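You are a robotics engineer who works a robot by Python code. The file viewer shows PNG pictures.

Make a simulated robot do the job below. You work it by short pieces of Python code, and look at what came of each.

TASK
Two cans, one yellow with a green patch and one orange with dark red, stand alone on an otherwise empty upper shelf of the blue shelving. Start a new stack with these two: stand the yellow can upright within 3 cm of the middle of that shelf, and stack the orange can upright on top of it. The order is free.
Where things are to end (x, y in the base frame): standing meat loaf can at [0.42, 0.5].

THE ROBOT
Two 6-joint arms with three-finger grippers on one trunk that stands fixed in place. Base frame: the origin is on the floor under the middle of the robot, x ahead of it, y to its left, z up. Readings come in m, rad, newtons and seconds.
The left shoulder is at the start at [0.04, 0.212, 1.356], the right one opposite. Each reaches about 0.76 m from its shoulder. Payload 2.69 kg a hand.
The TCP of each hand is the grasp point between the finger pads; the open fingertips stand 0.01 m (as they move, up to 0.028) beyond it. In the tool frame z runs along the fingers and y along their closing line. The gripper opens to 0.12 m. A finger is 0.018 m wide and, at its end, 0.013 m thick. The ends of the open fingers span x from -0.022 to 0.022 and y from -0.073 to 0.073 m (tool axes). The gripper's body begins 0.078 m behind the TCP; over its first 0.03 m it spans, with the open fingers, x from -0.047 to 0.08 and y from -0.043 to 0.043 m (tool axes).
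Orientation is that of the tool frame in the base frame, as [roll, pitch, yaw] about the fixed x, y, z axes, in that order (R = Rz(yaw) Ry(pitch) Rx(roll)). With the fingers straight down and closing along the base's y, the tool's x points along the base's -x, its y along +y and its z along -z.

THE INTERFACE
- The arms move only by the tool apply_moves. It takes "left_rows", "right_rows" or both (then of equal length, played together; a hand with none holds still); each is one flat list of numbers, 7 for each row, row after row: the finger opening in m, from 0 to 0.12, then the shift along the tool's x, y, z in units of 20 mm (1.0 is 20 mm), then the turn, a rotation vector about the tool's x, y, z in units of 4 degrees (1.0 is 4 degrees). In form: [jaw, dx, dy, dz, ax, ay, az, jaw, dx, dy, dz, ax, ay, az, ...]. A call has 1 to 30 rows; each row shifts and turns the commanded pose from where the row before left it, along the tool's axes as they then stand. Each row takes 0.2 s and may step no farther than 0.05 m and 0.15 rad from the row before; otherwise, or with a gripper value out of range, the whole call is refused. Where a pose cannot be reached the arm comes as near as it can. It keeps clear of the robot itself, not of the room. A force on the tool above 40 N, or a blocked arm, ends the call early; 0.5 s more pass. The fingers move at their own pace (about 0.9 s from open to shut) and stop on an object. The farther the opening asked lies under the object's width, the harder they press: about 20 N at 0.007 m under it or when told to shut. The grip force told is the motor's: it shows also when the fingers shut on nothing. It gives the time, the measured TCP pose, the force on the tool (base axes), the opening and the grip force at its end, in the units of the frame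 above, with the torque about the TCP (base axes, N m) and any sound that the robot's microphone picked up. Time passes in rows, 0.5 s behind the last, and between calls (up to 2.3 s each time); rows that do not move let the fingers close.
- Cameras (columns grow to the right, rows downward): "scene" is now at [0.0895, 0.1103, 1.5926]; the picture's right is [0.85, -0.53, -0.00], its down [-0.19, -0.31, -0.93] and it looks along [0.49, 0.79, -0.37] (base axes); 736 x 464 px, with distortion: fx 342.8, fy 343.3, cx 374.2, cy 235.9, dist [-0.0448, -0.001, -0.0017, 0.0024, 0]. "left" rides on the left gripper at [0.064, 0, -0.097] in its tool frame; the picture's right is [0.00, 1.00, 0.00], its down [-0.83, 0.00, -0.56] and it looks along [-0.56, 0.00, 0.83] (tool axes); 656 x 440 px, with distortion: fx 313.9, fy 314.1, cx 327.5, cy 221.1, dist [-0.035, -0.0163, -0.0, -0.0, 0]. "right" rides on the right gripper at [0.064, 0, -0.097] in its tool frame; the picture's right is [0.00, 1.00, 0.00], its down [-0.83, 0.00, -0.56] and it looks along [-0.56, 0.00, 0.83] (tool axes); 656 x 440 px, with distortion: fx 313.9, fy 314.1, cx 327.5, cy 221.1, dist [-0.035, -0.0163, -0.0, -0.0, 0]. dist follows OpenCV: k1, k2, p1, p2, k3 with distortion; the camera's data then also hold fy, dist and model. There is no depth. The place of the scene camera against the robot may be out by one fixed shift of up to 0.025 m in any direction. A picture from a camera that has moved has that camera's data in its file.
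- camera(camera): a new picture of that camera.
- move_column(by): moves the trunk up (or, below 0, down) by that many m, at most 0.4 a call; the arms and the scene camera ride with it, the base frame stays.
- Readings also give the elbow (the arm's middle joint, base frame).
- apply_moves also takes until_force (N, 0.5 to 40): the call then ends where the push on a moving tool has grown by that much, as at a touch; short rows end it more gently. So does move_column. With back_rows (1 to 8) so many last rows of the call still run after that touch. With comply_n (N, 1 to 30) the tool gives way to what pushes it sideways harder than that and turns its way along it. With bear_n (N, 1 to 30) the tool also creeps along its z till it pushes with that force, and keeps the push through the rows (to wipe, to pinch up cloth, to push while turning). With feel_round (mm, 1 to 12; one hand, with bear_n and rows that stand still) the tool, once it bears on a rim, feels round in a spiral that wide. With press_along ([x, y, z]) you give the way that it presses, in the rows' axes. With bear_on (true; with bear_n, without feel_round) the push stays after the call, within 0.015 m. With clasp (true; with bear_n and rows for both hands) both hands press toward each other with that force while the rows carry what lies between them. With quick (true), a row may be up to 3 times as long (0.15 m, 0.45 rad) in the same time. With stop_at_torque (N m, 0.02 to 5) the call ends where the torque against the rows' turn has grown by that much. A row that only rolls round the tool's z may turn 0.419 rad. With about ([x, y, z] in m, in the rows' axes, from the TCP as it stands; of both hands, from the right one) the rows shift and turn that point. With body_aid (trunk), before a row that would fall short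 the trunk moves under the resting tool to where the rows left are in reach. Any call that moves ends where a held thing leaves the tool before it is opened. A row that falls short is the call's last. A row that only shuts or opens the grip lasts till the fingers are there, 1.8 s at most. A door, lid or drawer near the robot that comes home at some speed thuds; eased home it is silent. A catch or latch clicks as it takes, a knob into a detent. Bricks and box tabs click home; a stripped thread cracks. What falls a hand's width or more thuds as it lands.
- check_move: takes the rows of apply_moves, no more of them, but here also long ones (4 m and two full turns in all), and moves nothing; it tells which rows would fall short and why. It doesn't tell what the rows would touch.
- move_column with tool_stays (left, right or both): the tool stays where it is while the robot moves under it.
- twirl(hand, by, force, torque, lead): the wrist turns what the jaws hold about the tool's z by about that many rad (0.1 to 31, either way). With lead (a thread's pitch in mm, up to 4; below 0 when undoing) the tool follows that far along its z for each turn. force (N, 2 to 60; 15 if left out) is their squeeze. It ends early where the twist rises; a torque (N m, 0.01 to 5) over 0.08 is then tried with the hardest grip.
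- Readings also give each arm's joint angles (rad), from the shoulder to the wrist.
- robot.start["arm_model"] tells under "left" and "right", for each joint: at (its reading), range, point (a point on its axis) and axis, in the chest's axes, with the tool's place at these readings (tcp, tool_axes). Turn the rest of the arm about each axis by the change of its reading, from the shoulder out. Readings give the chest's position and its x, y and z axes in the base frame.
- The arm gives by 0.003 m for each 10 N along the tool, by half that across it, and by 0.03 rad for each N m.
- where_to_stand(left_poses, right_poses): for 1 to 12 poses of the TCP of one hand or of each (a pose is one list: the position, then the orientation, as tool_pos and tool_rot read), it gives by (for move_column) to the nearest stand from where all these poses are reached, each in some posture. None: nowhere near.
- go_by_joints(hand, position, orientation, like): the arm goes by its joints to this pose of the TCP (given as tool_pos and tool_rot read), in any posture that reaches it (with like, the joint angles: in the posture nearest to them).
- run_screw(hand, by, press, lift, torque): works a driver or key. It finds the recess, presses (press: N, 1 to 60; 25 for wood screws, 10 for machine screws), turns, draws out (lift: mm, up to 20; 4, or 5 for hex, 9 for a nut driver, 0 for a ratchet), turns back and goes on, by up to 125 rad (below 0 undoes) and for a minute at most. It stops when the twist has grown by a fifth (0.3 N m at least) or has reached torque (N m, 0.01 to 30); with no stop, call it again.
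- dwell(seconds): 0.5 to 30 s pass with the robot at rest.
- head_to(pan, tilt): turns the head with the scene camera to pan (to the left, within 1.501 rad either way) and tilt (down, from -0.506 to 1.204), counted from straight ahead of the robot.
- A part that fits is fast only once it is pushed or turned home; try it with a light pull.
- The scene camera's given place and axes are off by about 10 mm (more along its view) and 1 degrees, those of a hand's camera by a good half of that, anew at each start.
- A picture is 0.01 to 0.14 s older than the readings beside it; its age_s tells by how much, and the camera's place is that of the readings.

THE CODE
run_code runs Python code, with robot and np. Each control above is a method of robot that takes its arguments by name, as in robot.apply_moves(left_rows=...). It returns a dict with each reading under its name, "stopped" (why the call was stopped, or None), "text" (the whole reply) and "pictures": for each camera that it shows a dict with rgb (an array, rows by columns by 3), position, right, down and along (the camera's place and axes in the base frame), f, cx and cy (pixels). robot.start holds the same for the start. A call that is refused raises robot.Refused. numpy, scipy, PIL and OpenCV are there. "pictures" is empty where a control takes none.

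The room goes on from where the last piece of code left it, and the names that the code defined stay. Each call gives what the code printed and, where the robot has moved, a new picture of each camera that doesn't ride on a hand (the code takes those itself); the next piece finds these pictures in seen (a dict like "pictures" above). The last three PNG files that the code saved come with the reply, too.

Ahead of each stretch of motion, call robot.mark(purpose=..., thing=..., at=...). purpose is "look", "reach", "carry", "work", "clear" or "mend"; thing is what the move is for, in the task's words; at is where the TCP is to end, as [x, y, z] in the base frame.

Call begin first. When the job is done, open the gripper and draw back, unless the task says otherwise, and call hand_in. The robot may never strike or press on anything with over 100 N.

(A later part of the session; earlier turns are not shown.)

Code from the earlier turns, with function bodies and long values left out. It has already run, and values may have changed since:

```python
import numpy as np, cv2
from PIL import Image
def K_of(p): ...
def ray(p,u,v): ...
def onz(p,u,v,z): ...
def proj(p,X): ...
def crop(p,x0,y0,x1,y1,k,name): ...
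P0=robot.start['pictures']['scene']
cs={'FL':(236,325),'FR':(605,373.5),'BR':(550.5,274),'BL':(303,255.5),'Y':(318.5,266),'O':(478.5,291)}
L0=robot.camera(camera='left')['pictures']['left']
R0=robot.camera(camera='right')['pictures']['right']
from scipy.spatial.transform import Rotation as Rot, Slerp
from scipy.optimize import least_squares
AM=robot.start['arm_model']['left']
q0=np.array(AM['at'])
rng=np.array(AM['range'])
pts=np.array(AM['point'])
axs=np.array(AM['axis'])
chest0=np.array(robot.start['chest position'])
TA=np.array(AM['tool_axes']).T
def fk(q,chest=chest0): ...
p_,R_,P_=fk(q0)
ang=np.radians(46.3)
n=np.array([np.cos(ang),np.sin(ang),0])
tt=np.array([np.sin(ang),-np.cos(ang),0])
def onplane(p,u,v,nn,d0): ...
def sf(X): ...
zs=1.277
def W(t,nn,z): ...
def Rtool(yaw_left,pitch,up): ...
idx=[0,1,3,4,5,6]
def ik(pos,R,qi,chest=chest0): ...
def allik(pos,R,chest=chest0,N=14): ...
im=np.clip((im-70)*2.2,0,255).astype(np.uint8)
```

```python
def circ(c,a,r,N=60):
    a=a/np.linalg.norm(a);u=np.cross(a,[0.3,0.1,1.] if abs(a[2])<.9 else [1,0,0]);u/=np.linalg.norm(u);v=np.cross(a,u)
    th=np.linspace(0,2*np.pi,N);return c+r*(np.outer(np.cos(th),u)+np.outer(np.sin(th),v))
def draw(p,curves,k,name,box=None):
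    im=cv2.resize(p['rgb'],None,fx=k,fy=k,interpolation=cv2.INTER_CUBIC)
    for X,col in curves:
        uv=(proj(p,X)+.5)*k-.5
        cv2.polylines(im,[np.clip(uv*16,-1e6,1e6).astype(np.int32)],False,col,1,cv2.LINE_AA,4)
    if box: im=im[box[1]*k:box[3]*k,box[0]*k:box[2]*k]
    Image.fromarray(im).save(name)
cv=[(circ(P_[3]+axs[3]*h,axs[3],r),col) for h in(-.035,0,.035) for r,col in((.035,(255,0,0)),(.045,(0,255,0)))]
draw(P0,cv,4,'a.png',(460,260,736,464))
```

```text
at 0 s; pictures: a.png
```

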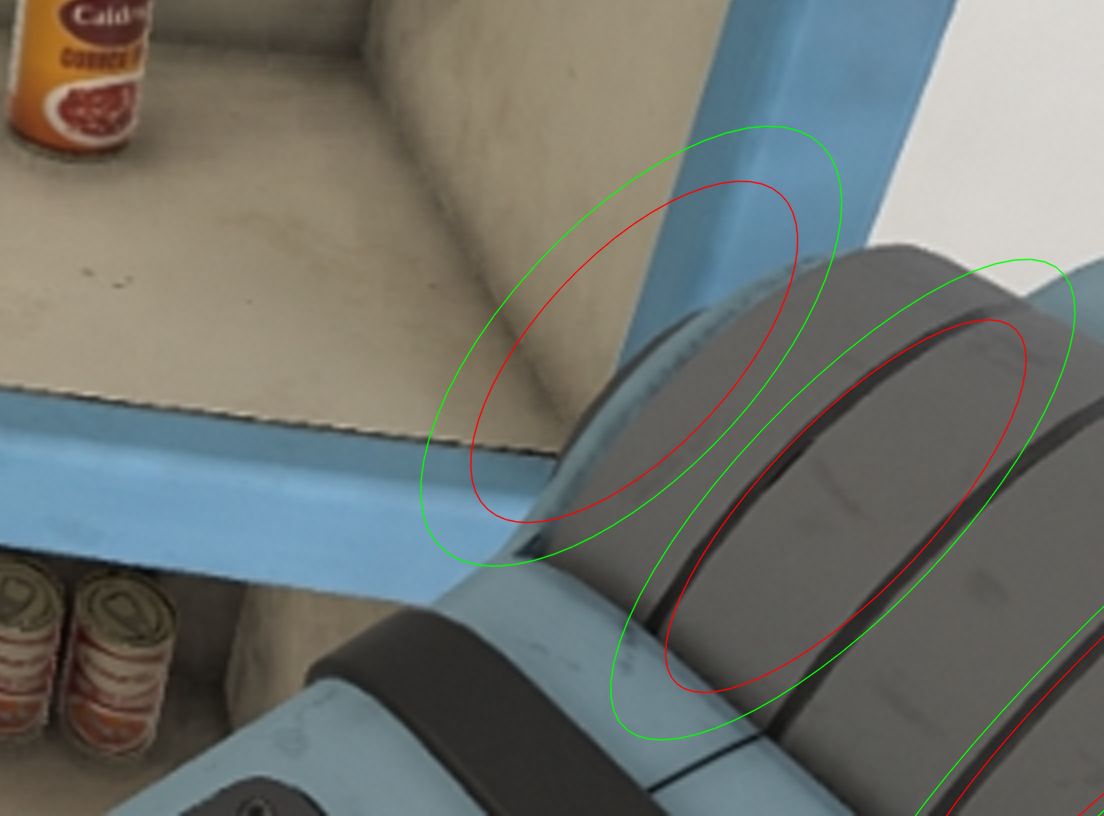

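```python
axn=np.array([a/np.linalg.norm(a) if np.linalg.norm(a)>0 else a for a in axs])
Ks=[np.array([[0,-a[2],a[1]],[a[2],0,-a[0]],[-a[1],a[0],0]]) for a in axn];K2=[k@k for k in Ks];I3=np.eye(3);tcp0=np.array(AM['tcp'])
u_,_,v_=np.linalg.svd(TA);TA=u_@v_
def fk(q,chest=chest0,ax=False):
    R=I3;t=np.array(chest,float);P=[];A=[]
    for i in range(7):
        P.append(R@pts[i]+t);A.append(R@axn[i])
        if i==2: continue
        d=q[i]-q0[i];Ri=I3+np.sin(d)*Ks[i]+(1-np.cos(d))*K2[i]
        t=t+R@(pts[i]-Ri@pts[i]);R=R@Ri
    if ax: return R@tcp0+t,R@TA,np.array(P),np.array(A)
    return R@tcp0+t,R@TA,np.array(P)
def ik(pos,R,qi,chest=chest0):
    q=np.array(qi,float)
    for it in range(40):
        p,Rr,P,A=fk(q,chest,True)
        e=np.r_[pos-p,0.2*cv2.Rodrigues(R@Rr.T)[0][:,0]]
        if np.linalg.norm(e)<1e-5:break
        J=np.r_[np.cross(A,p-P).T,0.2*A.T]
        dq=J.T@np.linalg.solve(J@J.T+1e-5*np.eye(6),e);m=np.abs(dq).max()
        q=q+dq*min(1,.25/m)
    return q,np.linalg.norm(e)
def marg(q): return np.minimum(q-rng[:,0],rng[:,1]-q)[idx].min()
SH=dict(l=-.305,r=.207,f=.49,b=.785,z=1.277,top=1.63)
B3=np.stack([tt,n,[0,0,1.]],1)
def sdf(X):
    Y=X@B3;S=SH
    bx=[((-2,S['f'],0),(S['l'],.85,1.7)),((S['r'],S['f'],0),(S['r']+.04,.85,1.7)),((-2,S['f'],0),(S['r'],.85,S['z'])),((-2,S['f'],S['top']),(S['r'],.85,1.7)),((-2,S['b'],0),(2,.9,2.5))]
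    out=[]
    for lo,hi in bx:
        d=np.maximum(np.array(lo)-Y,Y-np.array(hi));out.append(np.linalg.norm(np.maximum(d,0),axis=1)+np.minimum(d.max(1),0))
    return np.min(out,0)
def seg(a,b,N): return a+np.outer(np.linspace(0,1,N),b-a)
def parts(q,chest):
    p,R,P=fk(q,chest);T=lambda L:p+np.array(L)@R.T
    return {'up':(seg(P[1],P[3],6),.045),'el':(P[3:4],.055),'fo':(np.r_[seg(P[3],P[4],4),seg(P[4],P[5],7)],.042),'wr':(seg(P[5],T([[0,0,-.11]])[0],6),.047),
      'cam':(T([[.075,y,z] for y in(-.03,.03) for z in(-.083,-.12)]),.008),'fi':(T([[x,y,z] for x in(-.017,.017) for y in(-.043,.043) for z in(.018,-.04)]),.006)}
def clr(q,chest): return {k:round(float((sdf(X)-r).min()),3) for k,(X,r) in parts(q,chest).items()}
seeds={('A',False):[1,.7,0,1.8,.2,-1.7,.3],('A',True):[1,.7,0,1.8,.2,-1.7,-2.7],('B',False):[.3,2.2,0,1.8,1.1,-1.2,1.2],('B',True):[.3,2.2,0,1.8,1.1,-1.2,-1.9]}
for (br,up),sd in seeds.items():
  pit=20 if up else 30
  for dz in ((0.01,) if br=='A' else (-.07,-.12)):
    ch=chest0+[0,0,dz];print('==',br,up,dz)
    for nm,pos,yws in(('Y',W(-.253,.74,1.335),(8,15,22,30,40)),('T',W(-.042,.652,1.335),(-20,0,20,35)),('O',W(.063,.70,1.335),(-35,-20,0,15)),('S',W(-.042,.652,1.44),(-35,-20,0,20))):
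      for yw in yws:
        q,e=ik(pos,Rtool(yw,pit,up),sd,ch)
        if e<1e-3: print(nm,yw,q.round(2),round(marg(q),2),list(clr(q,ch).values()))
```

```text
0.19 [0.016, 0.006, 0.011, 0.066, 0.027, -0.007]
T 0 [ 0.7   0.99  0.    2.17  0.33 -2.01  0.78] -0.0 [0.001, -0.009, -0.004, 0.066, 0.027, 0.028]
T 20 [ 0.88  0.56  0.    2.02 -0.44 -2.14  0.45] -0.14 [0.008, -0.002, -0.012, 0.066, 0.027, 0.028]
T 35 [ 0.96  0.39  0.    1.81 -0.83 -2.09  0.45] -0.08 [0.019, 0.009, -0.011, 0.066, 0.027, 0.028]
O -35 [ 0.8   0.92  0.    1.79  0.73 -1.5   0.29] 0.51 [-0.005, -0.015, -0.019, 0.066, 0.027, 0.028]
O -20 [ 0.87  0.71  0.    1.85  0.32 -1.72  0.38] 0.29 [-0.004, -0.014, -0.026, 0.066, 0.027, 0.028]
O 0 [ 0.97  0.43  0.    1.76 -0.26 -1.83  0.37] 0.17 [0.014, 0.004, -0.015, 0.066, 0.027, 0.028]
O 15 [ 1.05  0.27  0.    1.59 -0.63 -1.81  0.45] 0.19 [0.03, 0.02, -0.004, 0.048, 0.027, 0.028]
S -35 [ 0.89  1.44  0.    1.85  1.24 -1.51  0.39] 0.5 [0.026, 0.016, 0.018, 0.033, 0.132, 0.083]
S -20 [ 1.1   1.11  0.    1.96  0.78 -1.95  0.47] 0.06 [0.017, 0.007, 0.02, 0.035, 0.132, 0.09]
S 0 [ 1.22  0.73  0.    1.96  0.03 -2.23  0.27] -0.22 [-0.001, -0.011, 0.002, 0.038, 0.132, 0.103]
S 20 [ 1.27  0.45  0.    1.82 -0.65 -2.16  0.14] -0.15 [0.008, -0.002, 0.011, 0.035, 0.132, 0.09]
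== A True 0.01
Y 40 [ 0.44  1.32  0.    1.65  0.09 -1.74 -2.  ] 0.27 [0.029, 0.019, 0.015, 0.049, 0.055, -0.006]
T 0 [ 0.52  1.06  0.    2.27  0.22 -1.85 -2.24] 0.16 [0.014, 0.004, 0.003, 0.049, 0.149, 0.03]
T 20 [ 0.75  0.53  0.    2.1  -0.56 -1.99 -2.68] 0.02 [0.024, 0.014, -0.002, 0.049, 0.149, 0.03]
T 35 [ 0.85  0.35  0.    1.88 -0.94 -1.92 -2.67] 0.08 [0.037, 0.027, -0.004, 0.049, 0.149, 0.03]
O -35 [ 0.59  1.05  0.    1.89  0.7  -1.19 -2.69] 0.32 [0.009, -0.001, -0.017, 0.049, 0.103, 0.03]
O -20 [ 0.71  0.77  0.    1.96  0.27 -1.51 -2.65] 0.35 [0.008, -0.002, -0.029, 0.049, 0.116, 0.03]
O 0 [ 0.84  0.42  0.    1.87 -0.34 -1.67 -2.73] 0.27 [0.028, 0.018, -0.013, 0.049, 0.106, 0.03]
O 15 [ 0.93  0.24  0.    1.68 -0.73 -1.66 -2.66] 0.34 [0.045, 0.035, -0.003, 0.043, 0.084, 0.03]
S 0 [ 1.06  0.81  0.    2.11  0.07 -2.09 -2.74] -0.09 [-0.016, -0.026, -0.013, 0.076, 0.07, 0.104]
S 20 [ 1.14  0.45  0.    1.95 -0.68 -2.03 -2.98] -0.02 [-0.001, -0.011, 0.002, 0.072, 0.07, 0.091]
== B False -0.07
Y 22 [ 0.46  1.71  0.    1.55  0.77 -1.5   0.97] 0.51 [0.051, 0.041, -0.007, 0.041, 0.027, -0.003]
Y 30 [ 0.15  1.94  0.    1.51  0.93 -1.4   1.27] 0.6 [0.06, 0.05, 0.009, 0.053, 0.027, -0.003]
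Y 40 [-0.1   2.11  0.    1.4   1.08 -1.38  1.48] 0.45 [0.064, 0.054, 0.036, 0.066, 0.027, -0.007]
T -20 [ 0.41  1.87  0.    2.02  1.18 -1.15  0.98] 0.49 [0.069, 0.059, 0.041, 0.066, 0.027, 0.028]
T 0 [ 0.04  2.35  0.    2.03  1.19 -1.07  1.61] 0.22 [0.112, 0.102, 0.108, 0.066, 0.027, 0.028]
T 20 [-0.21  2.66  0.    1.88  1.42 -1.13  1.89] -0.09 [0.138, 0.128, 0.106, 0.066, 0.027, 0.028]
T 35 [-0.38  2.79  0.    1.68  1.64 -1.25  1.95] -0.23 [0.134, 0.124, 0.098, 0.066, 0.027, 0.028]
O -35 [-0.18  2.35  0.    1.65  1.68 -0.37  0.75] 0.22 [0.101, 0.091, 0.099, 0.066, 0.027, 0.028]
O -20 [-0.25  2.52  0.    1.71  1.35 -0.52  1.38] 0.04 [0.13, 0.12, 0.1, 0.066, 0.027, 0.028]
O 0 [-0.4   2.76  0.    1.63  1.48 -0.73  1.68] -0.2 [0.13, 0.12, 0.097, 0.066, 0.027, 0.028]
O 15 [-0.53  2.9   0.    1.45  1.7  -0.92  1.72] -0.33 [0.137, 0.127, 0.053, 0.048, 0.027, 0.028]
S -35 [ 0.32  2.21  0.    1.59  1.97 -0.86  0.27] 0.35 [0.116, 0.106, 0.038, 0.033, 0.132, 0.083]
S -20 [ 0.25  2.35  0.    1.7   1.73 -0.86  0.75] 0.21 [0.134, 0.124, 0.04, 0.035, 0.132, 0.09]
S 0 [ 0.08  2.59  0.    1.71  1.64 -0.96  1.22] -0.02 [0.166, 0.156, 0.043, 0.038, 0.132, 0.103]
S 20 [-0.13  2.78  0.    1.56  1.73 -1.15  1.47] -0.21 [0.161, 0.151, 0.04, 0.035, 0.132, 0.09]
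== B False -0.12
Y 8 [ 0.55  1.82  0.    1.43  1.05 -1.33  0.65] 0.68 [0.069, 0.059, -0.015, 0.018, 0.027, 0.0]
Y 15 [ 0.38  1.92  0.    1.44  1.06 -1.3   0.86] 0.64 [0.074, 0.064, -0.002, 0.03, 0.027, -0.002]
Y 22 [ 0.23  2.02  0.    1.42  1.09 -1.3   1.04] 0.55 [0.075, 0.065, 0.01, 0.041, 0.027, -0.003]
Y 30 [ 0.06  2.12  0.    1.37  1.14 -1.31  1.21] 0.44 [0.076, 0.066, 0.027, 0.053, 0.027, -0.003]
Y 40 [-0.13  2.24  0.    1.26  1.24 -1.34  1.35] 0.33 [0.082, 0.072, 0.052, 0.066, 0.027, -0.007]
T -20 [ 0.31  2.15  0.    1.89  1.43 -0.95  0.93] 0.41 [0.104, 0.094, 0.068, 0.066, 0.027, 0.028]
T 0 [ 0.07  2.47  0.    1.89  1.4  -1.    1.44] 0.1 [0.139, 0.129, 0.129, 0.066, 0.027, 0.028]
T 20 [-0.15  2.72  0.    1.75  1.57 -1.13  1.69] -0.15 [0.176, 0.166, 0.127, 0.066, 0.027, 0.028]
T 35 [-0.32  2.83  0.    1.55  1.73 -1.29  1.76] -0.26 [0.171, 0.161, 0.098, 0.066, 0.027, 0.028]
O -35 [-0.16  2.44  0.    1.52  2.1  -0.43  0.4 ] 0.12 [0.121, 0.111, 0.114, 0.066, 0.027, 0.028]
O -20 [-0.21  2.59  0.    1.58  1.71 -0.53  1.05] -0.02 [0.156, 0.146, 0.125, 0.066, 0.027, 0.028]
O 0 [-0.35  2.8   0.    1.49  1.71 -0.76  1.42] -0.23 [0.167, 0.157, 0.102, 0.066, 0.027, 0.028]
O 15 [-0.49  2.92  0.    1.31  1.85 -0.97  1.5 ] -0.35 [0.173, 0.163, 0.053, 0.048, 0.027, 0.028]
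S -35 [ 0.22  2.38  0.    1.38  2.28 -0.88  0.07] 0.18 [0.135, 0.125, 0.038, 0.033, 0.132, 0.083]
S -20 [ 0.19  2.49  0.    1.49  2.01 -0.87  0.53] 0.07 [0.155, 0.145, 0.04, 0.035, 0.132, 0.09]
S 0 [ 0.05  2.68  0.    1.5   1.85 -0.98  0.99] -0.11 [0.186, 0.176, 0.043, 0.038, 0.132, 0.103]
S 20 [-0.15  2.83  0.    1.35  1.86 -1.2   1.25] -0.26 [0.188, 0.178, 0.04, 0.035, 0.132, 0.09]
== B True -0.07
Y 30 [ 0.37  1.67  0.    1.66  0.51 -1.56 -1.95] 0.44 [0.044, 0.034, 0.001, 0.049, 0.044, -0.003]
Y 40 [-0.07  2.03  0.    1.55  0.8  -1.47 -1.54] 0.53 [0.055, 0.045, 0.031, 0.049, 0.055, -0.006]
T 0 [ 0.03  2.27  0.    2.17  0.88 -1.2  -1.33] 0.3 [0.096, 0.086, 0.096, 0.049, 0.149, 0.03]
T 20 [-0.25  2.67  0.    2.    1.19 -1.23 -1.01] -0.1 [0.135, 0.125, 0.095, 0.049, 0.149, 0.03]
T 35 [-0.42  2.82  0.    1.78  1.46 -1.31 -1.  ] -0.26 [0.134, 0.124, 0.088, 0.049, 0.149, 0.03]
O -35 [-0.13  2.23  0.    1.8   0.89 -0.37 -1.72] 0.34 [0.079, 0.069, 0.077, 0.049, 0.103, 0.03]
O -20 [-0.24  2.45  0.    1.86  0.77 -0.62 -1.26] 0.11 [0.123, 0.113, 0.091, 0.049, 0.116, 0.03]
O 0 [-0.41  2.76  0.    1.77  1.08 -0.83 -1.07] -0.19 [0.129, 0.119, 0.091, 0.049, 0.106, 0.03]
O 15 [-0.55  2.92  0.    1.58  1.41 -0.97 -1.12] -0.35 [0.139, 0.129, 0.048, 0.043, 0.084, 0.03]
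S -35 [ 0.52  2.    0.    1.77  1.59 -0.87 -2.66] 0.34 [0.096, 0.086, 0.042, 0.068, 0.07, 0.084]
S -20 [ 0.36  2.21  0.    1.88  1.34 -0.87 -2.14] 0.36 [0.119, 0.109, 0.077, 0.072, 0.07, 0.091]
S 0 [ 0.12  2.53  0.    1.89  1.28 -0.98 -1.63] 0.04 [0.157, 0.147, 0.081, 0.076, 0.07, 0.104]
S 20 [-0.12  2.78  0.    1.74  1.47 -1.15 -1.42] -0.21 [0.163, 0.153, 0.076, 0.072, 0.07, 0.091]
== B True -0.12
Y 22 [ 0.46  1.77  0.    1.6   0.68 -1.44 -2.12] 0.57 [0.058, 0.048, 0.002, 0.044, 0.036, -0.002]
Y 30 [ 0.18  1.98  0.    1.55  0.81 -1.4  -1.83] 0.58 [0.066, 0.056, 0.017, 0.049, 0.044, -0.003]
Y 40 [-0.07  2.16  0.    1.44  0.95 -1.41 -1.63] 0.41 [0.072, 0.062, 0.045, 0.049, 0.055, -0.006]
T -20 [ 0.48  1.9   0.    2.05  1.07 -1.11 -2.11] 0.47 [0.077, 0.067, 0.047, 0.049, 0.149, 0.03]
T 0 [ 0.09  2.4   0.    2.05  1.06 -1.08 -1.45] 0.17 [0.126, 0.116, 0.099, 0.049, 0.149, 0.03]
T 20 [-0.17  2.72  0.    1.89  1.32 -1.19 -1.2 ] -0.15 [0.175, 0.165, 0.095, 0.049, 0.149, 0.03]
T 35 [-0.35  2.85  0.    1.68  1.54 -1.32 -1.18] -0.29 [0.171, 0.161, 0.088, 0.049, 0.149, 0.03]
O -35 [-0.09  2.33  0.    1.69  1.34 -0.32 -2.08] 0.23 [0.1, 0.09, 0.091, 0.049, 0.103, 0.03]
O -20 [-0.18  2.53  0.    1.75  1.07 -0.54 -1.52] 0.04 [0.14, 0.13, 0.091, 0.049, 0.116, 0.03]
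O 0 [-0.34  2.79  0.    1.67  1.28 -0.78 -1.31] -0.23 [0.167, 0.157, 0.091, 0.049, 0.106, 0.03]
O 15 [-0.49  2.94  0.    1.47  1.54 -0.97 -1.33] -0.37 [0.175, 0.165, 0.048, 0.043, 0.084, 0.03]
S -35 [ 0.37  2.24  0.    1.59  1.95 -0.74 -2.85] 0.16 [0.126, 0.116, 0.062, 0.068, 0.07, 0.084]
S -20 [ 0.3   2.39  0.    1.7   1.63 -0.77 -2.31] 0.18 [0.146, 0.136, 0.077, 0.072, 0.07, 0.091]
S 0 [ 0.12  2.63  0.    1.71  1.5  -0.92 -1.84] -0.07 [0.181, 0.171, 0.081, 0.076, 0.07, 0.104]
S 20 [-0.1   2.83  0.    1.55  1.6  -1.15 -1.63] -0.26 [0.193, 0.183, 0.077, 0.072, 0.07, 0.091]
at 0 s; pictures: none, as the robot has not moved
```

```python
sd=seeds[('B',True)]
for dz in (0,-.04,-.08,-.16):
  ch=chest0+[0,0,dz];print('==',dz)
  for nm,pos,yws,pits in(('Y',W(-.250,.733,1.335),(15,22,30,36,42),(25,35)),('T',W(-.045,.645,1.335),(0,),(25,35)),('O',W(.063,.695,1.335),(-15,-10,-5),(12,20,)),('preO',W(.055,.63,1.34),(-15,-10,-5),(12,20,)),('S',W(-.045,.648,1.44),(-10,),(12,20,))):
    for pit in pits:
      for yw in yws:
        q,e=ik(pos,Rtool(yw,pit,True),sd,ch)
        if e<1e-3 and marg(q)>0: print(nm,pit,yw,q.round(2),round(marg(q),2),list(clr(q,ch).values()))
```

```text
== 0
Y 25 36 [ 0.34  1.51  0.    1.68  0.39 -1.7  -1.89] 0.31 [0.032, 0.022, 0.007, 0.057, 0.048, 0.0]
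Y 25 42 [-0.13  1.93  0.    1.61  0.79 -1.51 -1.44] 0.49 [0.043, 0.033, 0.024, 0.057, 0.054, -0.0]
Y 35 36 [ 0.04  1.86  0.    1.55  0.91 -1.47 -1.7 ] 0.54 [0.046, 0.036, 0.008, 0.061, 0.037, -0.0]
Y 35 42 [-0.14  2.    0.    1.48  1.05 -1.42 -1.56] 0.56 [0.049, 0.039, 0.027, 0.068, 0.041, -0.001]
T 25 0 [-0.05  2.1   0.    2.25  0.77 -1.29 -1.29] 0.27 [0.065, 0.055, 0.068, 0.057, 0.153, 0.029]
T 35 0 [-0.02  2.19  0.    2.12  1.07 -1.15 -1.45] 0.37 [0.08, 0.07, 0.08, 0.074, 0.157, 0.028]
O 12 -15 [-0.49  2.45  0.    2.03  0.31 -1.   -0.74] 0.12 [0.077, 0.067, 0.062, 0.034, 0.124, 0.032]
O 12 -10 [-0.53  2.55  0.    2.01  0.43 -1.05 -0.68] 0.01 [0.075, 0.065, 0.062, 0.034, 0.118, 0.032]
O 20 -15 [-0.42  2.47  0.    1.97  0.53 -0.82 -0.91] 0.09 [0.077, 0.067, 0.077, 0.049, 0.121, 0.03]
O 20 -10 [-0.47  2.56  0.    1.95  0.63 -0.87 -0.85] 0.0 [0.076, 0.066, 0.074, 0.049, 0.116, 0.03]
preO 12 -15 [-0.37  2.47  0.    2.31  0.36 -1.2  -0.72] 0.09 [0.08, 0.07, 0.083, 0.039, 0.132, 0.037]
preO 20 -15 [-0.29  2.49  0.    2.25  0.56 -1.   -0.86] 0.07 [0.086, 0.076, 0.086, 0.054, 0.129, 0.035]
S 12 -10 [ 0.35  1.89  0.    2.23  0.71 -1.28 -1.74] 0.29 [0.067, 0.057, 0.055, 0.105, 0.084, 0.103]
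S 20 -10 [ 0.29  2.08  0.    2.13  0.97 -1.14 -1.73] 0.39 [0.09, 0.08, 0.072, 0.076, 0.07, 0.101]
== -0.04
Y 25 36 [ 0.09  1.87  0.    1.63  0.74 -1.53 -1.67] 0.48 [0.049, 0.039, 0.013, 0.057, 0.048, 0.0]
Y 25 42 [-0.11  2.02  0.    1.55  0.88 -1.49 -1.5 ] 0.52 [0.053, 0.043, 0.032, 0.057, 0.054, -0.0]
Y 35 30 [ 0.18  1.88  0.    1.52  0.96 -1.46 -1.89] 0.55 [0.055, 0.045, 0.003, 0.053, 0.034, -0.0]
Y 35 36 [ 0.01  2.    0.    1.47  1.06 -1.42 -1.74] 0.56 [0.057, 0.047, 0.018, 0.061, 0.037, -0.0]
Y 35 42 [-0.13  2.1   0.    1.4   1.15 -1.4  -1.63] 0.47 [0.061, 0.051, 0.036, 0.068, 0.041, -0.001]
T 25 0 [ 0.03  2.21  0.    2.19  0.92 -1.22 -1.36] 0.32 [0.086, 0.076, 0.086, 0.057, 0.153, 0.029]
T 35 0 [ 0.03  2.3   0.    2.05  1.23 -1.09 -1.56] 0.27 [0.101, 0.091, 0.098, 0.074, 0.157, 0.028]
O 12 -15 [-0.38  2.47  0.    2.    0.43 -0.92 -0.85] 0.09 [0.106, 0.096, 0.062, 0.034, 0.124, 0.032]
O 20 -15 [-0.33  2.5   0.    1.93  0.69 -0.75 -1.05] 0.06 [0.106, 0.096, 0.091, 0.049, 0.121, 0.03]
preO 12 -15 [-0.24  2.5   0.    2.28  0.48 -1.09 -0.82] 0.06 [0.112, 0.102, 0.087, 0.039, 0.132, 0.037]
preO 20 -15 [-0.17  2.54  0.    2.2   0.71 -0.91 -0.99] 0.03 [0.119, 0.109, 0.109, 0.054, 0.129, 0.035]
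S 12 -10 [ 0.32  2.12  0.    2.13  0.86 -1.12 -1.67] 0.38 [0.099, 0.089, 0.079, 0.105, 0.084, 0.103]
S 20 -10 [ 0.28  2.25  0.    2.02  1.13 -1.01 -1.78] 0.31 [0.118, 0.108, 0.081, 0.076, 0.07, 0.101]
== -0.08
Y 25 30 [ 0.24  1.87  0.    1.61  0.78 -1.49 -1.86] 0.52 [0.058, 0.048, 0.008, 0.057, 0.043, 0.0]
Y 25 36 [ 0.05  2.01  0.    1.55  0.89 -1.46 -1.69] 0.55 [0.061, 0.051, 0.024, 0.057, 0.048, 0.0]
Y 25 42 [-0.1   2.12  0.    1.48  0.99 -1.45 -1.57] 0.44 [0.065, 0.055, 0.043, 0.057, 0.054, -0.0]
Y 35 15 [ 0.5   1.77  0.    1.49  0.98 -1.45 -2.33] 0.56 [0.06, 0.05, -0.01, 0.031, 0.024, 0.001]
Y 35 22 [ 0.29  1.91  0.    1.47  1.05 -1.39 -2.11] 0.61 [0.066, 0.056, 0.002, 0.042, 0.029, -0.0]
Y 35 30 [ 0.1   2.04  0.    1.43  1.13 -1.37 -1.92] 0.52 [0.067, 0.057, 0.017, 0.053, 0.034, -0.0]
Y 35 36 [-0.03  2.12  0.    1.37  1.2  -1.37 -1.81] 0.44 [0.069, 0.059, 0.03, 0.061, 0.037, -0.0]
Y 35 42 [-0.15  2.2   0.    1.3   1.27 -1.38 -1.73] 0.37 [0.074, 0.064, 0.047, 0.068, 0.041, -0.001]
T 25 0 [ 0.08  2.32  0.    2.11  1.07 -1.13 -1.45] 0.24 [0.11, 0.1, 0.106, 0.057, 0.153, 0.029]
T 35 0 [ 0.07  2.4   0.    1.95  1.39 -1.04 -1.68] 0.17 [0.123, 0.113, 0.115, 0.074, 0.157, 0.028]
O 12 -15 [-0.28  2.51  0.    1.95  0.56 -0.83 -0.97] 0.06 [0.136, 0.126, 0.062, 0.034, 0.124, 0.032]
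O 20 -15 [-0.26  2.55  0.    1.86  0.87 -0.68 -1.22] 0.02 [0.137, 0.127, 0.091, 0.049, 0.121, 0.03]
preO 12 -15 [-0.13  2.55  0.    2.22  0.61 -0.98 -0.93] 0.01 [0.146, 0.136, 0.087, 0.039, 0.132, 0.037]
S 12 -10 [ 0.3   2.29  0.    2.02  1.02 -0.98 -1.71] 0.28 [0.127, 0.117, 0.101, 0.105, 0.084, 0.103]
S 20 -10 [ 0.26  2.39  0.    1.89  1.32 -0.91 -1.88] 0.17 [0.142, 0.132, 0.081, 0.076, 0.07, 0.101]
== -0.16
Y 25 15 [ 0.37  2.01  0.    1.45  1.07 -1.26 -2.25] 0.56 [0.086, 0.076, 0.009, 0.034, 0.029, 0.001]
Y 25 22 [ 0.24  2.09  0.    1.43  1.08 -1.28 -2.08] 0.47 [0.087, 0.077, 0.022, 0.045, 0.035, 0.0]
Y 25 30 [ 0.08  2.19  0.    1.38  1.12 -1.31 -1.92] 0.38 [0.087, 0.077, 0.039, 0.057, 0.043, 0.0]
Y 25 36 [-0.03  2.26  0.    1.32  1.16 -1.33 -1.83] 0.31 [0.09, 0.08, 0.052, 0.057, 0.048, 0.0]
Y 25 42 [-0.14  2.32  0.    1.24  1.22 -1.36 -1.77] 0.25 [0.095, 0.085, 0.068, 0.057, 0.054, -0.0]
Y 35 15 [ 0.17  2.17  0.    1.21  1.45 -1.21 -2.39] 0.39 [0.092, 0.082, 0.016, 0.031, 0.024, 0.001]
Y 35 22 [ 0.08  2.22  0.    1.19  1.43 -1.24 -2.25] 0.34 [0.092, 0.082, 0.03, 0.042, 0.029, -0.0]
Y 35 30 [-0.04  2.29  0.    1.13  1.45 -1.27 -2.12] 0.28 [0.095, 0.085, 0.049, 0.053, 0.034, -0.0]
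Y 35 36 [-0.13  2.33  0.    1.07  1.48 -1.31 -2.05] 0.23 [0.099, 0.089, 0.062, 0.061, 0.037, -0.0]
Y 35 42 [-0.24  2.38  0.    0.98  1.52 -1.34 -1.99] 0.19 [0.106, 0.096, 0.077, 0.068, 0.041, -0.001]
T 25 0 [ 0.13  2.52  0.    1.89  1.39 -0.99 -1.71] 0.04 [0.157, 0.147, 0.116, 0.057, 0.153, 0.029]
S 12 -10 [ 0.25  2.53  0.    1.74  1.4  -0.79 -1.96] 0.03 [0.172, 0.162, 0.112, 0.105, 0.084, 0.103]
at 0 s; pictures: none, as the robot has not moved
```

```python
def bear(p,u,v):
    d=sf(ray(p,u,v));return round(np.degrees(np.arctan2(d[0],d[1])),2)
print('L',sf(L0['position']),'R',sf(R0['position']),'S',sf(P0['position']))
cl=lambda x,y:(336+(x+.5)/4-.5,(y+.5)/4-.5);cr=lambda x,y:(436+(x+.5)/5-.5,(y+.5)/5-.5);cs_=lambda x,y:(536+(x+.5)/3-.5,(y+.5)/3-.5)
print('L front-left',[bear(L0,*cl(*a)) for a in((700,124),(1000,170),(1270,229))])
print('L corner',[bear(L0,*cl(*a)) for a in((500,240),(800,360))])
print('L back-right',[bear(L0,*cl(*a)) for a in((600,348),(900,500),(1270,700))])
print('R front-left',[bear(R0,*cr(*a)) for a in((760,85),(1090,130))])
print('R corner',[bear(R0,*cr(*a)) for a in((700,165),(1090,232))])
print('R back-right',[bear(R0,*cr(*a)) for a in((700,210),(1060,287))])
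print('S back-left',[bear(P0,*cs_(*a)) for a in((483,190),(360,650),(240,1045))])
print('S front-left',[bear(P0,*cs_(*a)) for a in((520,300),(400,660))])
print('S front-right',[bear(P0,*cs_(*a)) for a in((597,475),(432,955))])
for nm,p,c in(('L',L0,[cl(74,92),cl(100,60)]),('R',R0,[cr(92,110),cr(130,65)])): print(nm,[sf(onz(p,*a,0)) for a in c])
```

```text
L [0.2817 0.3875 1.3902] R [0.5008 0.1843 1.2339] S [-0.0115  0.1416  1.5926]
L front-left [np.float64(-40.25), np.float64(-39.99), np.float64(-39.91)]
L corner [np.float64(-27.84), np.float64(-27.26)]
L back-right [np.float64(-22.75), np.float64(-22.51), np.float64(-22.59)]
R front-left [np.float64(-45.76), np.float64(-45.78)]
R corner [np.float64(-42.24), np.float64(-42.32)]
R back-right [np.float64(-40.39), np.float64(-40.25)]
S back-left [np.float64(29.66), np.float64(29.87), np.float64(30.14)]
S front-left [np.float64(31.76), np.float64(31.4)]
S front-right [np.float64(35.75), np.float64(36.1)]
L [array([0.2308, 0.4778, 0.    ]), array([0.1955, 0.4765, 0.    ])]
R [array([0.213 , 0.5013, 0.    ]), array([0.179 , 0.4974, 0.    ])]
at 0 s; pictures: none, as the robot has not moved
```

```python
from scipy.interpolate import BSpline
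import time
SH['f']=.478;SH['r']=.195;SH['l']=-.30
cans={'Y':W(-.253,.74,1.277),'O':W(.063,.70,1.277)}
th8=np.linspace(0,2*np.pi,10,endpoint=False)
GP=np.array([[.075,y,z] for y in(-.03,.03) for z in(-.083,-.12)]+[[x,y,z] for x in(-.017,.017) for y in(-.055,.055) for z in(.02,-.04)])
def body(q,chest):
    p,R,P,A=fk(q,chest,True);a=A[3];u=A[4];v=np.cross(a,u)
    ring=.038*(np.outer(np.cos(th8),u)+np.outer(np.sin(th8),v))
    X=np.r_[seg(P[1],P[3],5),P[3]+.04*a+ring,P[3]-.04*a+ring,seg(P[3],P[4],3),seg(P[4],P[5],5),seg(P[5],p-.10*R[:,2],5),p+GP@R.T]
    r=np.r_[[.042]*5,[.003]*20,[.042]*8,[.047]*5,[.008]*12]
    return X,r,p,R,P
def candist(X,c,h=.09):
    d=np.stack([np.linalg.norm(X[:,:2]-c[:2],axis=1)-.028,X[:,2]-c[2]-h],1);return np.linalg.norm(np.maximum(d,0),axis=1)+np.minimum(d.max(1),0)
def dists(q,chest):
    X,r,p,R,P=body(q,chest);d=sdf(X)-r
    dc=np.min([candist(X,c)-r for c in cans.values()])
    H=X[30:];ds=np.min(np.linalg.norm(np.stack([H[:,0]-.01,np.maximum(np.abs(H[:,1])-.06,0)],1),axis=1)-.13-r[30:])
    return np.array([d[:25].min(),d[25:33].min(),d[33:].min(),dc,ds]),p,R,P
def hdir(yw): a=ang+np.radians(yw);return np.array([np.cos(a),np.sin(a),0])
preY=W(-.25,.733,1.365)-.11*hdir(40)
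qe,e=ik(preY,Rtool(40,25,True),sd);print(qe,e,sf(preY),dists(qe,chest0)[0])
NC=8;kn=np.r_[[0]*3,np.linspace(0,1,NC-2),[1]*3];ss=np.linspace(0,1,30);BM=BSpline(kn,np.eye(NC),3)(ss)
def ctrl(x):
    C=np.zeros((NC,7));C[0]=q0;C[-1]=qe;C[1:-1][:,idx]=x.reshape(-1,6);return C
want=np.array([.03,.03,.045,.06,.04])
def cost(x):
    Q=BM@ctrl(x);res=[];ps=[];zs_=[]
    for q in Q:
        d,p,R,P=dists(q,chest0);ps.append(p);zs_.append(R.ravel());res+=list(25*np.maximum(want-d,0))
        res+=list(3*np.maximum(.1-np.minimum(q-rng[:,0],rng[:,1]-q)[idx],0))
    return np.r_[res,6*np.diff(ps,axis=0).ravel(),.6*np.diff(zs_,axis=0).ravel(),.7*np.diff(Q,axis=0).ravel()]
xi=np.array([[1.4,-.25,.9,0,-1.9,0],[.8,-.25,1.8,0,-1.7,-.8],[.45,0,2.3,0,-1.6,-1.6],[.3,.8,2.35,.3,-1.5,-2],[0,1.7,2.35,.5,-1.5,-1.6],[-.15,2.1,2.1,.8,-1.6,-1.2]]).ravel()
t0=time.time();r=least_squares(cost,xi,max_nfev=25);print(time.time()-t0,r.cost);xo=r.x
Q=BM@ctrl(xo)
for q in Q:
    d,p,R,P=dists(q,chest0);z=sf(R[:,2]);print(q[idx].round(2),d.round(3),sf(p).round(3),round(np.degrees(np.arctan2(-z[0],z[1]))),round(np.degrees(-np.arcsin(z[2]))))
```

```text
[-0.0773  2.1631  0.      1.9944  1.0314 -1.7011 -1.1659] 1.1770332208965788e-07 [-0.1793  0.6487  1.365 ] [0.0508 0.0595 0.0543 0.0702 0.2528]
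6.175886392593384 4.873846972875709
[ 1.77 -0.24  0.24  0.05 -2.    0.26] [0.116 0.046 0.039 0.287 0.284] [0.329 0.431 1.294] -62 90
[ 1.72 -0.24  0.39  0.09 -1.94  0.2 ] [0.111 0.044 0.054 0.3   0.284] [0.359 0.437 1.304] -79 81
[ 1.65 -0.24  0.55  0.1  -1.91  0.1 ] [0.108 0.044 0.05  0.301 0.281] [0.38  0.444 1.313] -74 73
[ 1.58 -0.25  0.71  0.07 -1.89 -0.03] [0.107 0.045 0.047 0.301 0.276] [0.393 0.451 1.322] -70 67
[ 1.51 -0.26  0.88  0.05 -1.88 -0.16] [0.107 0.047 0.045 0.3   0.269] [0.4   0.453 1.329] -68 61
[ 1.43 -0.27  1.05  0.03 -1.89 -0.28] [0.111 0.049 0.042 0.296 0.258] [0.404 0.45  1.336] -68 55
[ 1.35 -0.29  1.24  0.05 -1.89 -0.36] [0.115 0.051 0.043 0.296 0.244] [0.405 0.439 1.344] -71 49
[ 1.27 -0.31  1.43  0.11 -1.9  -0.4 ] [0.118 0.058 0.048 0.301 0.227] [0.404 0.418 1.353] -76 43
[ 1.18 -0.33  1.62  0.18 -1.91 -0.4 ] [0.125 0.07  0.058 0.308 0.207] [0.398 0.394 1.363] -81 36
[ 1.11 -0.34  1.8   0.26 -1.92 -0.4 ] [0.132 0.081 0.069 0.313 0.187] [0.385 0.372 1.374] -85 29
[ 1.03 -0.34  1.96  0.32 -1.91 -0.41] [0.138 0.095 0.078 0.31  0.168] [0.368 0.357 1.384] -86 23
[ 0.97 -0.33  2.11  0.33 -1.9  -0.46] [0.141 0.111 0.076 0.306 0.151] [0.348 0.355 1.392] -85 17
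[ 0.92 -0.31  2.22  0.28 -1.87 -0.56] [0.14  0.126 0.062 0.288 0.139] [0.327 0.37  1.397] -79 12
[ 0.88 -0.27  2.31  0.17 -1.82 -0.73] [0.134 0.126 0.03  0.259 0.13 ] [0.301 0.403 1.4  ] -70 9
[ 0.85 -0.21  2.36  0.01 -1.77 -0.93] [ 0.123  0.117 -0.     0.217  0.125] [0.266 0.448 1.4  ] -57 6
[ 0.81 -0.13  2.4  -0.16 -1.71 -1.14] [ 0.108  0.104 -0.017  0.181  0.126] [0.219 0.495 1.398] -43 5
[ 0.77 -0.01  2.43 -0.32 -1.66 -1.33] [ 0.089  0.087 -0.01   0.137  0.13 ] [0.162 0.537 1.394] -28 3
[ 0.71  0.13  2.45 -0.46 -1.63 -1.48] [0.068 0.068 0.051 0.076 0.137] [0.1   0.568 1.391] -15 0
[ 0.62  0.31  2.46 -0.54 -1.6  -1.55] [0.049 0.05  0.045 0.055 0.145] [0.043 0.586 1.39 ] -5 -4
[ 0.52  0.52  2.48 -0.56 -1.6  -1.56] [0.034 0.034 0.044 0.068 0.153] [-0.001  0.596  1.392] 1 -8
[ 0.41  0.74  2.49 -0.52 -1.61 -1.51] [0.026 0.023 0.045 0.088 0.159] [-0.029  0.602  1.394] 3 -11
[ 0.3   0.97  2.5  -0.44 -1.64 -1.43] [0.022 0.016 0.04  0.083 0.166] [-0.045  0.608  1.394] 2 -12
[ 0.2   1.19  2.49 -0.32 -1.68 -1.34] [0.022 0.011 0.039 0.072 0.172] [-0.053  0.616  1.389] 1 -10
[ 0.12  1.39  2.47 -0.15 -1.72 -1.24] [0.024 0.024 0.041 0.062 0.179] [-0.063  0.624  1.381] 2 -6
[ 0.08  1.56  2.44  0.04 -1.78 -1.17] [0.025 0.025 0.047 0.064 0.187] [-0.081  0.633  1.372] 6 0
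[ 0.06  1.71  2.39  0.24 -1.83 -1.13] [0.026 0.028 0.045 0.086 0.198] [-0.107  0.639  1.367] 12 5
[ 0.05  1.83  2.32  0.46 -1.86 -1.1 ] [0.03  0.033 0.045 0.08  0.212] [-0.135  0.641  1.364] 21 11
[ 0.03  1.94  2.23  0.67 -1.86 -1.1 ] [0.035 0.039 0.049 0.078 0.228] [-0.161  0.64   1.364] 29 16
[-0.01  2.05  2.12  0.87 -1.81 -1.12] [0.042 0.047 0.053 0.079 0.242] [-0.177  0.64   1.365] 36 21
[-0.08  2.16  1.99  1.03 -1.7  -1.17] [0.051 0.06  0.054 0.07  0.253] [-0.179  0.649  1.365] 40 25
at 0 s; pictures: none, as the robot has not moved
```

```python
NC=10;kn=np.r_[[0]*3,np.linspace(0,1,NC-2),[1]*3];ss=np.linspace(0,1,44);BM=BSpline(kn,np.eye(NC),3)(ss)
want=np.array([.035,.035,.05,.06,.04])
def cost(x):
    Q=BM@ctrl(x);res=[];ps=[];zs_=[]
    for q in Q:
        d,p,R,P=dists(q,chest0);ps.append(p);zs_.append(R.ravel());res+=list(1200*np.maximum(want-d,0)**2)
        res+=list(60*np.maximum(.12-np.minimum(q-rng[:,0],rng[:,1]-q)[idx],0)**2)
    return np.r_[res,7*np.diff(ps,axis=0).ravel(),.7*np.diff(zs_,axis=0).ravel(),.8*np.diff(Q,axis=0).ravel(),15*np.diff(ps,2,axis=0).ravel()]
xi=np.array([[1.55,-.25,.6,0,-1.9,.1],[1.1,-.25,1.4,0,-1.8,-.3],[.6,-.2,2.1,.2,-1.6,-.8],[.35,.1,2.4,.3,-1.3,-1.2],[.2,.7,2.42,.2,-1.0,-1.4],[.05,1.3,2.42,.2,-1.1,-1.3],[-.05,1.8,2.4,.5,-1.4,-1.2],[-.07,2.05,2.2,.85,-1.7,-1.15]]).ravel()
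t0=time.time();r=least_squares(cost,xi,max_nfev=60);print(time.time()-t0,r.cost);xo=r.x
Q=BM@ctrl(xo)
def show(Q,ch=chest0):
  for i,q in enumerate(Q):
    d,p,R,P=dists(q,ch);z=sf(R[:,2]);print(i,q[idx].round(2),d.round(3),sf(p).round(3),round(np.degrees(np.arctan2(-z[0],z[1]))),round(np.degrees(-np.arcsin(z[2]))),sf(R[:,0]).round(2))
show(Q)
```

```text
24.359769344329834 15.479982322339477
0 [ 1.77 -0.24  0.24  0.05 -2.    0.26] [0.116 0.046 0.039 0.287 0.284] [0.329 0.431 1.294] -62 90 [-0.72 -0.69 -0.  ]
1 [ 1.74 -0.23  0.28  0.09 -1.94  0.16] [0.111 0.039 0.052 0.29  0.288] [0.345 0.437 1.287] -94 85 [-0.79 -0.61 -0.07]
2 [ 1.69 -0.23  0.35  0.11 -1.9   0.07] [0.108 0.038 0.052 0.295 0.29 ] [0.362 0.44  1.281] -89 81 [-0.83 -0.53 -0.14]
3 [ 1.62 -0.24  0.47  0.11 -1.88 -0.  ] [0.106 0.041 0.052 0.296 0.29 ] [0.377 0.44  1.275] -86 77 [-0.87 -0.46 -0.2 ]
4 [ 1.54 -0.26  0.6   0.11 -1.88 -0.07] [0.107 0.047 0.056 0.299 0.287] [0.39  0.436 1.27 ] -84 74 [-0.88 -0.38 -0.27]
5 [ 1.45 -0.27  0.76  0.1  -1.89 -0.13] [0.109 0.053 0.059 0.303 0.281] [0.4   0.43  1.264] -83 70 [-0.89 -0.3  -0.34]
6 [ 1.35 -0.29  0.94  0.1  -1.9  -0.2 ] [0.114 0.055 0.056 0.307 0.272] [0.405 0.422 1.257] -84 66 [-0.88 -0.24 -0.41]
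7 [ 1.24 -0.3   1.12  0.11 -1.91 -0.26] [0.116 0.054 0.049 0.306 0.26 ] [0.404 0.415 1.25 ] -85 61 [-0.86 -0.17 -0.48]
8 [ 1.12 -0.3   1.31  0.12 -1.92 -0.34] [0.122 0.047 0.042 0.299 0.245] [0.399 0.408 1.241] -86 57 [-0.83 -0.1  -0.55]
9 [ 1.01 -0.3   1.5   0.14 -1.93 -0.42] [0.131 0.045 0.04  0.288 0.227] [0.388 0.401 1.232] -87 52 [-0.79 -0.03 -0.61]
10 [ 0.89 -0.3   1.67  0.16 -1.93 -0.52] [0.142 0.051 0.045 0.28  0.207] [0.373 0.394 1.222] -86 48 [-0.74  0.06 -0.66]
11 [ 0.78 -0.3   1.83  0.18 -1.92 -0.64] [0.155 0.061 0.047 0.277 0.185] [0.356 0.388 1.211] -85 44 [-0.7   0.16 -0.7 ]
12 [ 0.67 -0.3   1.96  0.18 -1.9  -0.79] [0.169 0.074 0.045 0.276 0.163] [0.338 0.382 1.199] -84 42 [-0.66  0.28 -0.7 ]
13 [ 0.57 -0.31  2.07  0.16 -1.88 -0.96] [0.185 0.089 0.044 0.269 0.143] [0.322 0.378 1.186] -82 40 [-0.62  0.41 -0.67]
14 [ 0.48 -0.32  2.15  0.13 -1.84 -1.15] [0.201 0.097 0.041 0.264 0.124] [0.308 0.376 1.174] -79 38 [-0.59  0.54 -0.6 ]
15 [ 0.41 -0.33  2.21  0.1  -1.81 -1.34] [0.215 0.104 0.038 0.26  0.11 ] [0.296 0.376 1.167] -76 37 [-0.56  0.66 -0.5 ]
16 [ 0.37 -0.35  2.25  0.08 -1.78 -1.52] [0.224 0.11  0.036 0.258 0.1  ] [0.29  0.378 1.167] -74 36 [-0.51  0.77 -0.38]
17 [ 0.37 -0.35  2.29  0.07 -1.76 -1.68] [0.227 0.114 0.034 0.258 0.095] [0.288 0.379 1.179] -72 33 [-0.45  0.85 -0.27]
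18 [ 0.4  -0.36  2.32  0.1  -1.75 -1.8 ] [0.222 0.119 0.035 0.26  0.095] [0.291 0.38  1.206] -72 29 [-0.39  0.91 -0.17]
19 [ 0.49 -0.36  2.35  0.15 -1.78 -1.86] [0.209 0.127 0.039 0.265 0.099] [0.297 0.375 1.251] -74 23 [-0.31  0.95 -0.08]
20 [ 0.6  -0.34  2.39  0.24 -1.82 -1.87] [0.188 0.138 0.048 0.271 0.105] [0.3   0.365 1.308] -77 16 [-0.23  0.97 -0.01]
21 [ 0.73 -0.31  2.43  0.34 -1.86 -1.83] [0.161 0.141 0.058 0.274 0.109] [0.294 0.352 1.364] -80 10 [-0.16  0.98  0.06]
22 [ 0.86 -0.25  2.47  0.43 -1.91 -1.75] [0.132 0.129 0.063 0.275 0.101] [0.281 0.344 1.408] -81 5 [-0.14  0.98  0.11]
23 [ 0.95 -0.15  2.5   0.48 -1.93 -1.64] [0.098 0.107 0.064 0.271 0.095] [0.262 0.351 1.436] -80 2 [-0.17  0.98  0.13]
24 [ 0.99 -0.02  2.52  0.49 -1.93 -1.51] [0.063 0.08  0.065 0.25  0.097] [0.24  0.38  1.446] -73 1 [-0.28  0.95  0.1 ]
25 [ 0.96  0.17  2.53  0.43 -1.89 -1.36] [0.031 0.046 0.009 0.208 0.109] [0.208 0.437 1.438] -62 2 [-0.48  0.88  0.02]
26 [ 0.85  0.39  2.53  0.29 -1.8  -1.2 ] [0.009 0.022 0.004 0.159 0.127] [0.157 0.508 1.416] -45 3 [-0.7   0.71 -0.05]
27 [ 0.68  0.65  2.51  0.12 -1.7  -1.04] [0.002 0.011 0.057 0.073 0.147] [0.086 0.569 1.398] -28 1 [-0.89  0.46 -0.02]
28 [ 0.48  0.92  2.49 -0.07 -1.59 -0.9 ] [0.008 0.006 0.054 0.044 0.163] [0.02  0.604 1.399] -14 -5 [-0.97  0.23  0.1 ]
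29 [ 0.28  1.18  2.47 -0.25 -1.49 -0.77] [0.02  0.008 0.056 0.055 0.175] [-0.015  0.614  1.417] -9 -14 [-0.95  0.08  0.29]
30 [ 0.08  1.42  2.46 -0.38 -1.42 -0.67] [0.024 0.025 0.05  0.062 0.183] [-0.013  0.61   1.433] -12 -21 [-0.88  0.    0.48]
31 [-0.07  1.62  2.44 -0.45 -1.41 -0.61] [0.024 0.024 0.045 0.057 0.186] [0.007 0.604 1.436] -19 -23 [-0.77 -0.03  0.64]
32 [-0.17  1.77  2.44 -0.44 -1.44 -0.58] [0.023 0.023 0.043 0.05  0.187] [0.019 0.603 1.429] -22 -22 [-0.67 -0.06  0.74]
33 [-0.23  1.88  2.43 -0.37 -1.51 -0.59] [0.021 0.026 0.043 0.051 0.186] [0.018 0.609 1.421] -20 -19 [-0.59 -0.09  0.8 ]
34 [-0.25  1.96  2.43 -0.24 -1.6  -0.62] [0.023 0.031 0.045 0.067 0.185] [0.003 0.618 1.414] -14 -16 [-0.51 -0.13  0.85]
35 [-0.25  2.02  2.43 -0.08 -1.69 -0.67] [0.028 0.037 0.049 0.056 0.185] [-0.022  0.627  1.407] -6 -12 [-0.43 -0.15  0.89]
36 [-0.23  2.06  2.42  0.11 -1.76 -0.72] [0.032 0.042 0.054 0.052 0.187] [-0.052  0.632  1.4  ] 3 -8 [-0.34 -0.14  0.93]
37 [-0.2   2.1   2.39  0.29 -1.8  -0.78] [0.037 0.048 0.06  0.063 0.19 ] [-0.078  0.634  1.392] 10 -3 [-0.26 -0.09  0.96]
38 [-0.17  2.13  2.36  0.47 -1.78 -0.83] [0.042 0.054 0.064 0.079 0.196] [-0.097  0.635  1.384] 16 3 [-0.2  -0.01  0.98]
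39 [-0.14  2.17  2.31  0.64 -1.74 -0.88] [0.046 0.06  0.064 0.095 0.204] [-0.112  0.636  1.376] 20 9 [-0.18  0.09  0.98]
40 [-0.12  2.2   2.25  0.78 -1.7  -0.94] [0.051 0.065 0.058 0.091 0.215] [-0.123  0.637  1.37 ] 24 14 [-0.19  0.18  0.97]
41 [-0.1   2.21  2.18  0.9  -1.66 -1.  ] [0.053 0.068 0.055 0.085 0.224] [-0.135  0.64   1.367] 28 19 [-0.22  0.25  0.94]
42 [-0.08  2.2   2.09  0.99 -1.65 -1.08] [0.053 0.067 0.055 0.078 0.236] [-0.152  0.645  1.365] 33 23 [-0.25  0.3   0.92]
43 [-0.08  2.16  1.99  1.03 -1.7  -1.17] [0.051 0.06  0.054 0.07  0.253] [-0.179  0.649  1.365] 40 25 [-0.27  0.32  0.91]
at 0 s; pictures: none, as the robot has not moved
```

```python
for q2 in (-.2,.1,.4,.7,1.,1.3,1.6,1.9,2.1):
    row=[]
    for q1 in (-.1,.1,.3,.5,.7):
        d,p,R,P=dists(np.array([q1,q2,0,2.42,0,-1,0]),chest0);row.append('%.3f %s'%(d[:2].min(),sf(P[5]).round(2)))
    print(q2,' | '.join(row))
```

```text
-0.2 0.142 [0.04 0.29 1.21] | 0.124 [0.06 0.31 1.25] | 0.113 [0.07 0.32 1.29] | 0.119 [0.08 0.33 1.34] | 0.122 [0.08 0.33 1.39]
0.1 0.113 [0.01 0.32 1.2 ] | 0.095 [0.03 0.34 1.25] | 0.084 [0.04 0.35 1.29] | 0.084 [0.05 0.36 1.34] | 0.072 [0.05 0.36 1.39]
0.4 0.085 [-0.01  0.35  1.21] | 0.068 [0.   0.37 1.26] | 0.060 [0.02 0.38 1.3 ] | 0.047 [0.02 0.38 1.35] | 0.025 [0.02 0.38 1.4 ]
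0.7 0.059 [-0.03  0.38  1.23] | 0.045 [-0.02  0.39  1.28] | 0.032 [-0.01  0.4   1.32] | 0.013 [-0.01  0.4   1.37] | -0.003 [-0.01  0.4   1.41]
1.0 0.038 [-0.05  0.4   1.26] | 0.024 [-0.04  0.41  1.31] | 0.008 [-0.04  0.41  1.35] | -0.004 [-0.04  0.41  1.39] | -0.009 [-0.05  0.4   1.43]
1.3 0.015 [-0.06  0.41  1.3 ] | 0.010 [-0.05  0.42  1.34] | 0.015 [-0.05  0.42  1.38] | 0.005 [-0.06  0.41  1.42] | 0.003 [-0.07  0.4   1.46]
1.6 0.024 [-0.06  0.42  1.34] | 0.024 [-0.06  0.42  1.38] | 0.021 [-0.07  0.41  1.42] | 0.020 [-0.08  0.4   1.46] | 0.020 [-0.1   0.38  1.49]
1.9 0.026 [-0.05  0.42  1.38] | 0.035 [-0.06  0.41  1.42] | 0.045 [-0.07  0.4   1.46] | 0.056 [-0.09  0.38  1.49] | 0.068 [-0.11  0.36  1.52]
2.1 0.040 [-0.04  0.41  1.4 ] | 0.053 [-0.05  0.4   1.44] | 0.071 [-0.07  0.39  1.48] | 0.090 [-0.09  0.37  1.51] | 0.104 [-0.11  0.34  1.54]
at 0 s; pictures: none, as the robot has not moved
```

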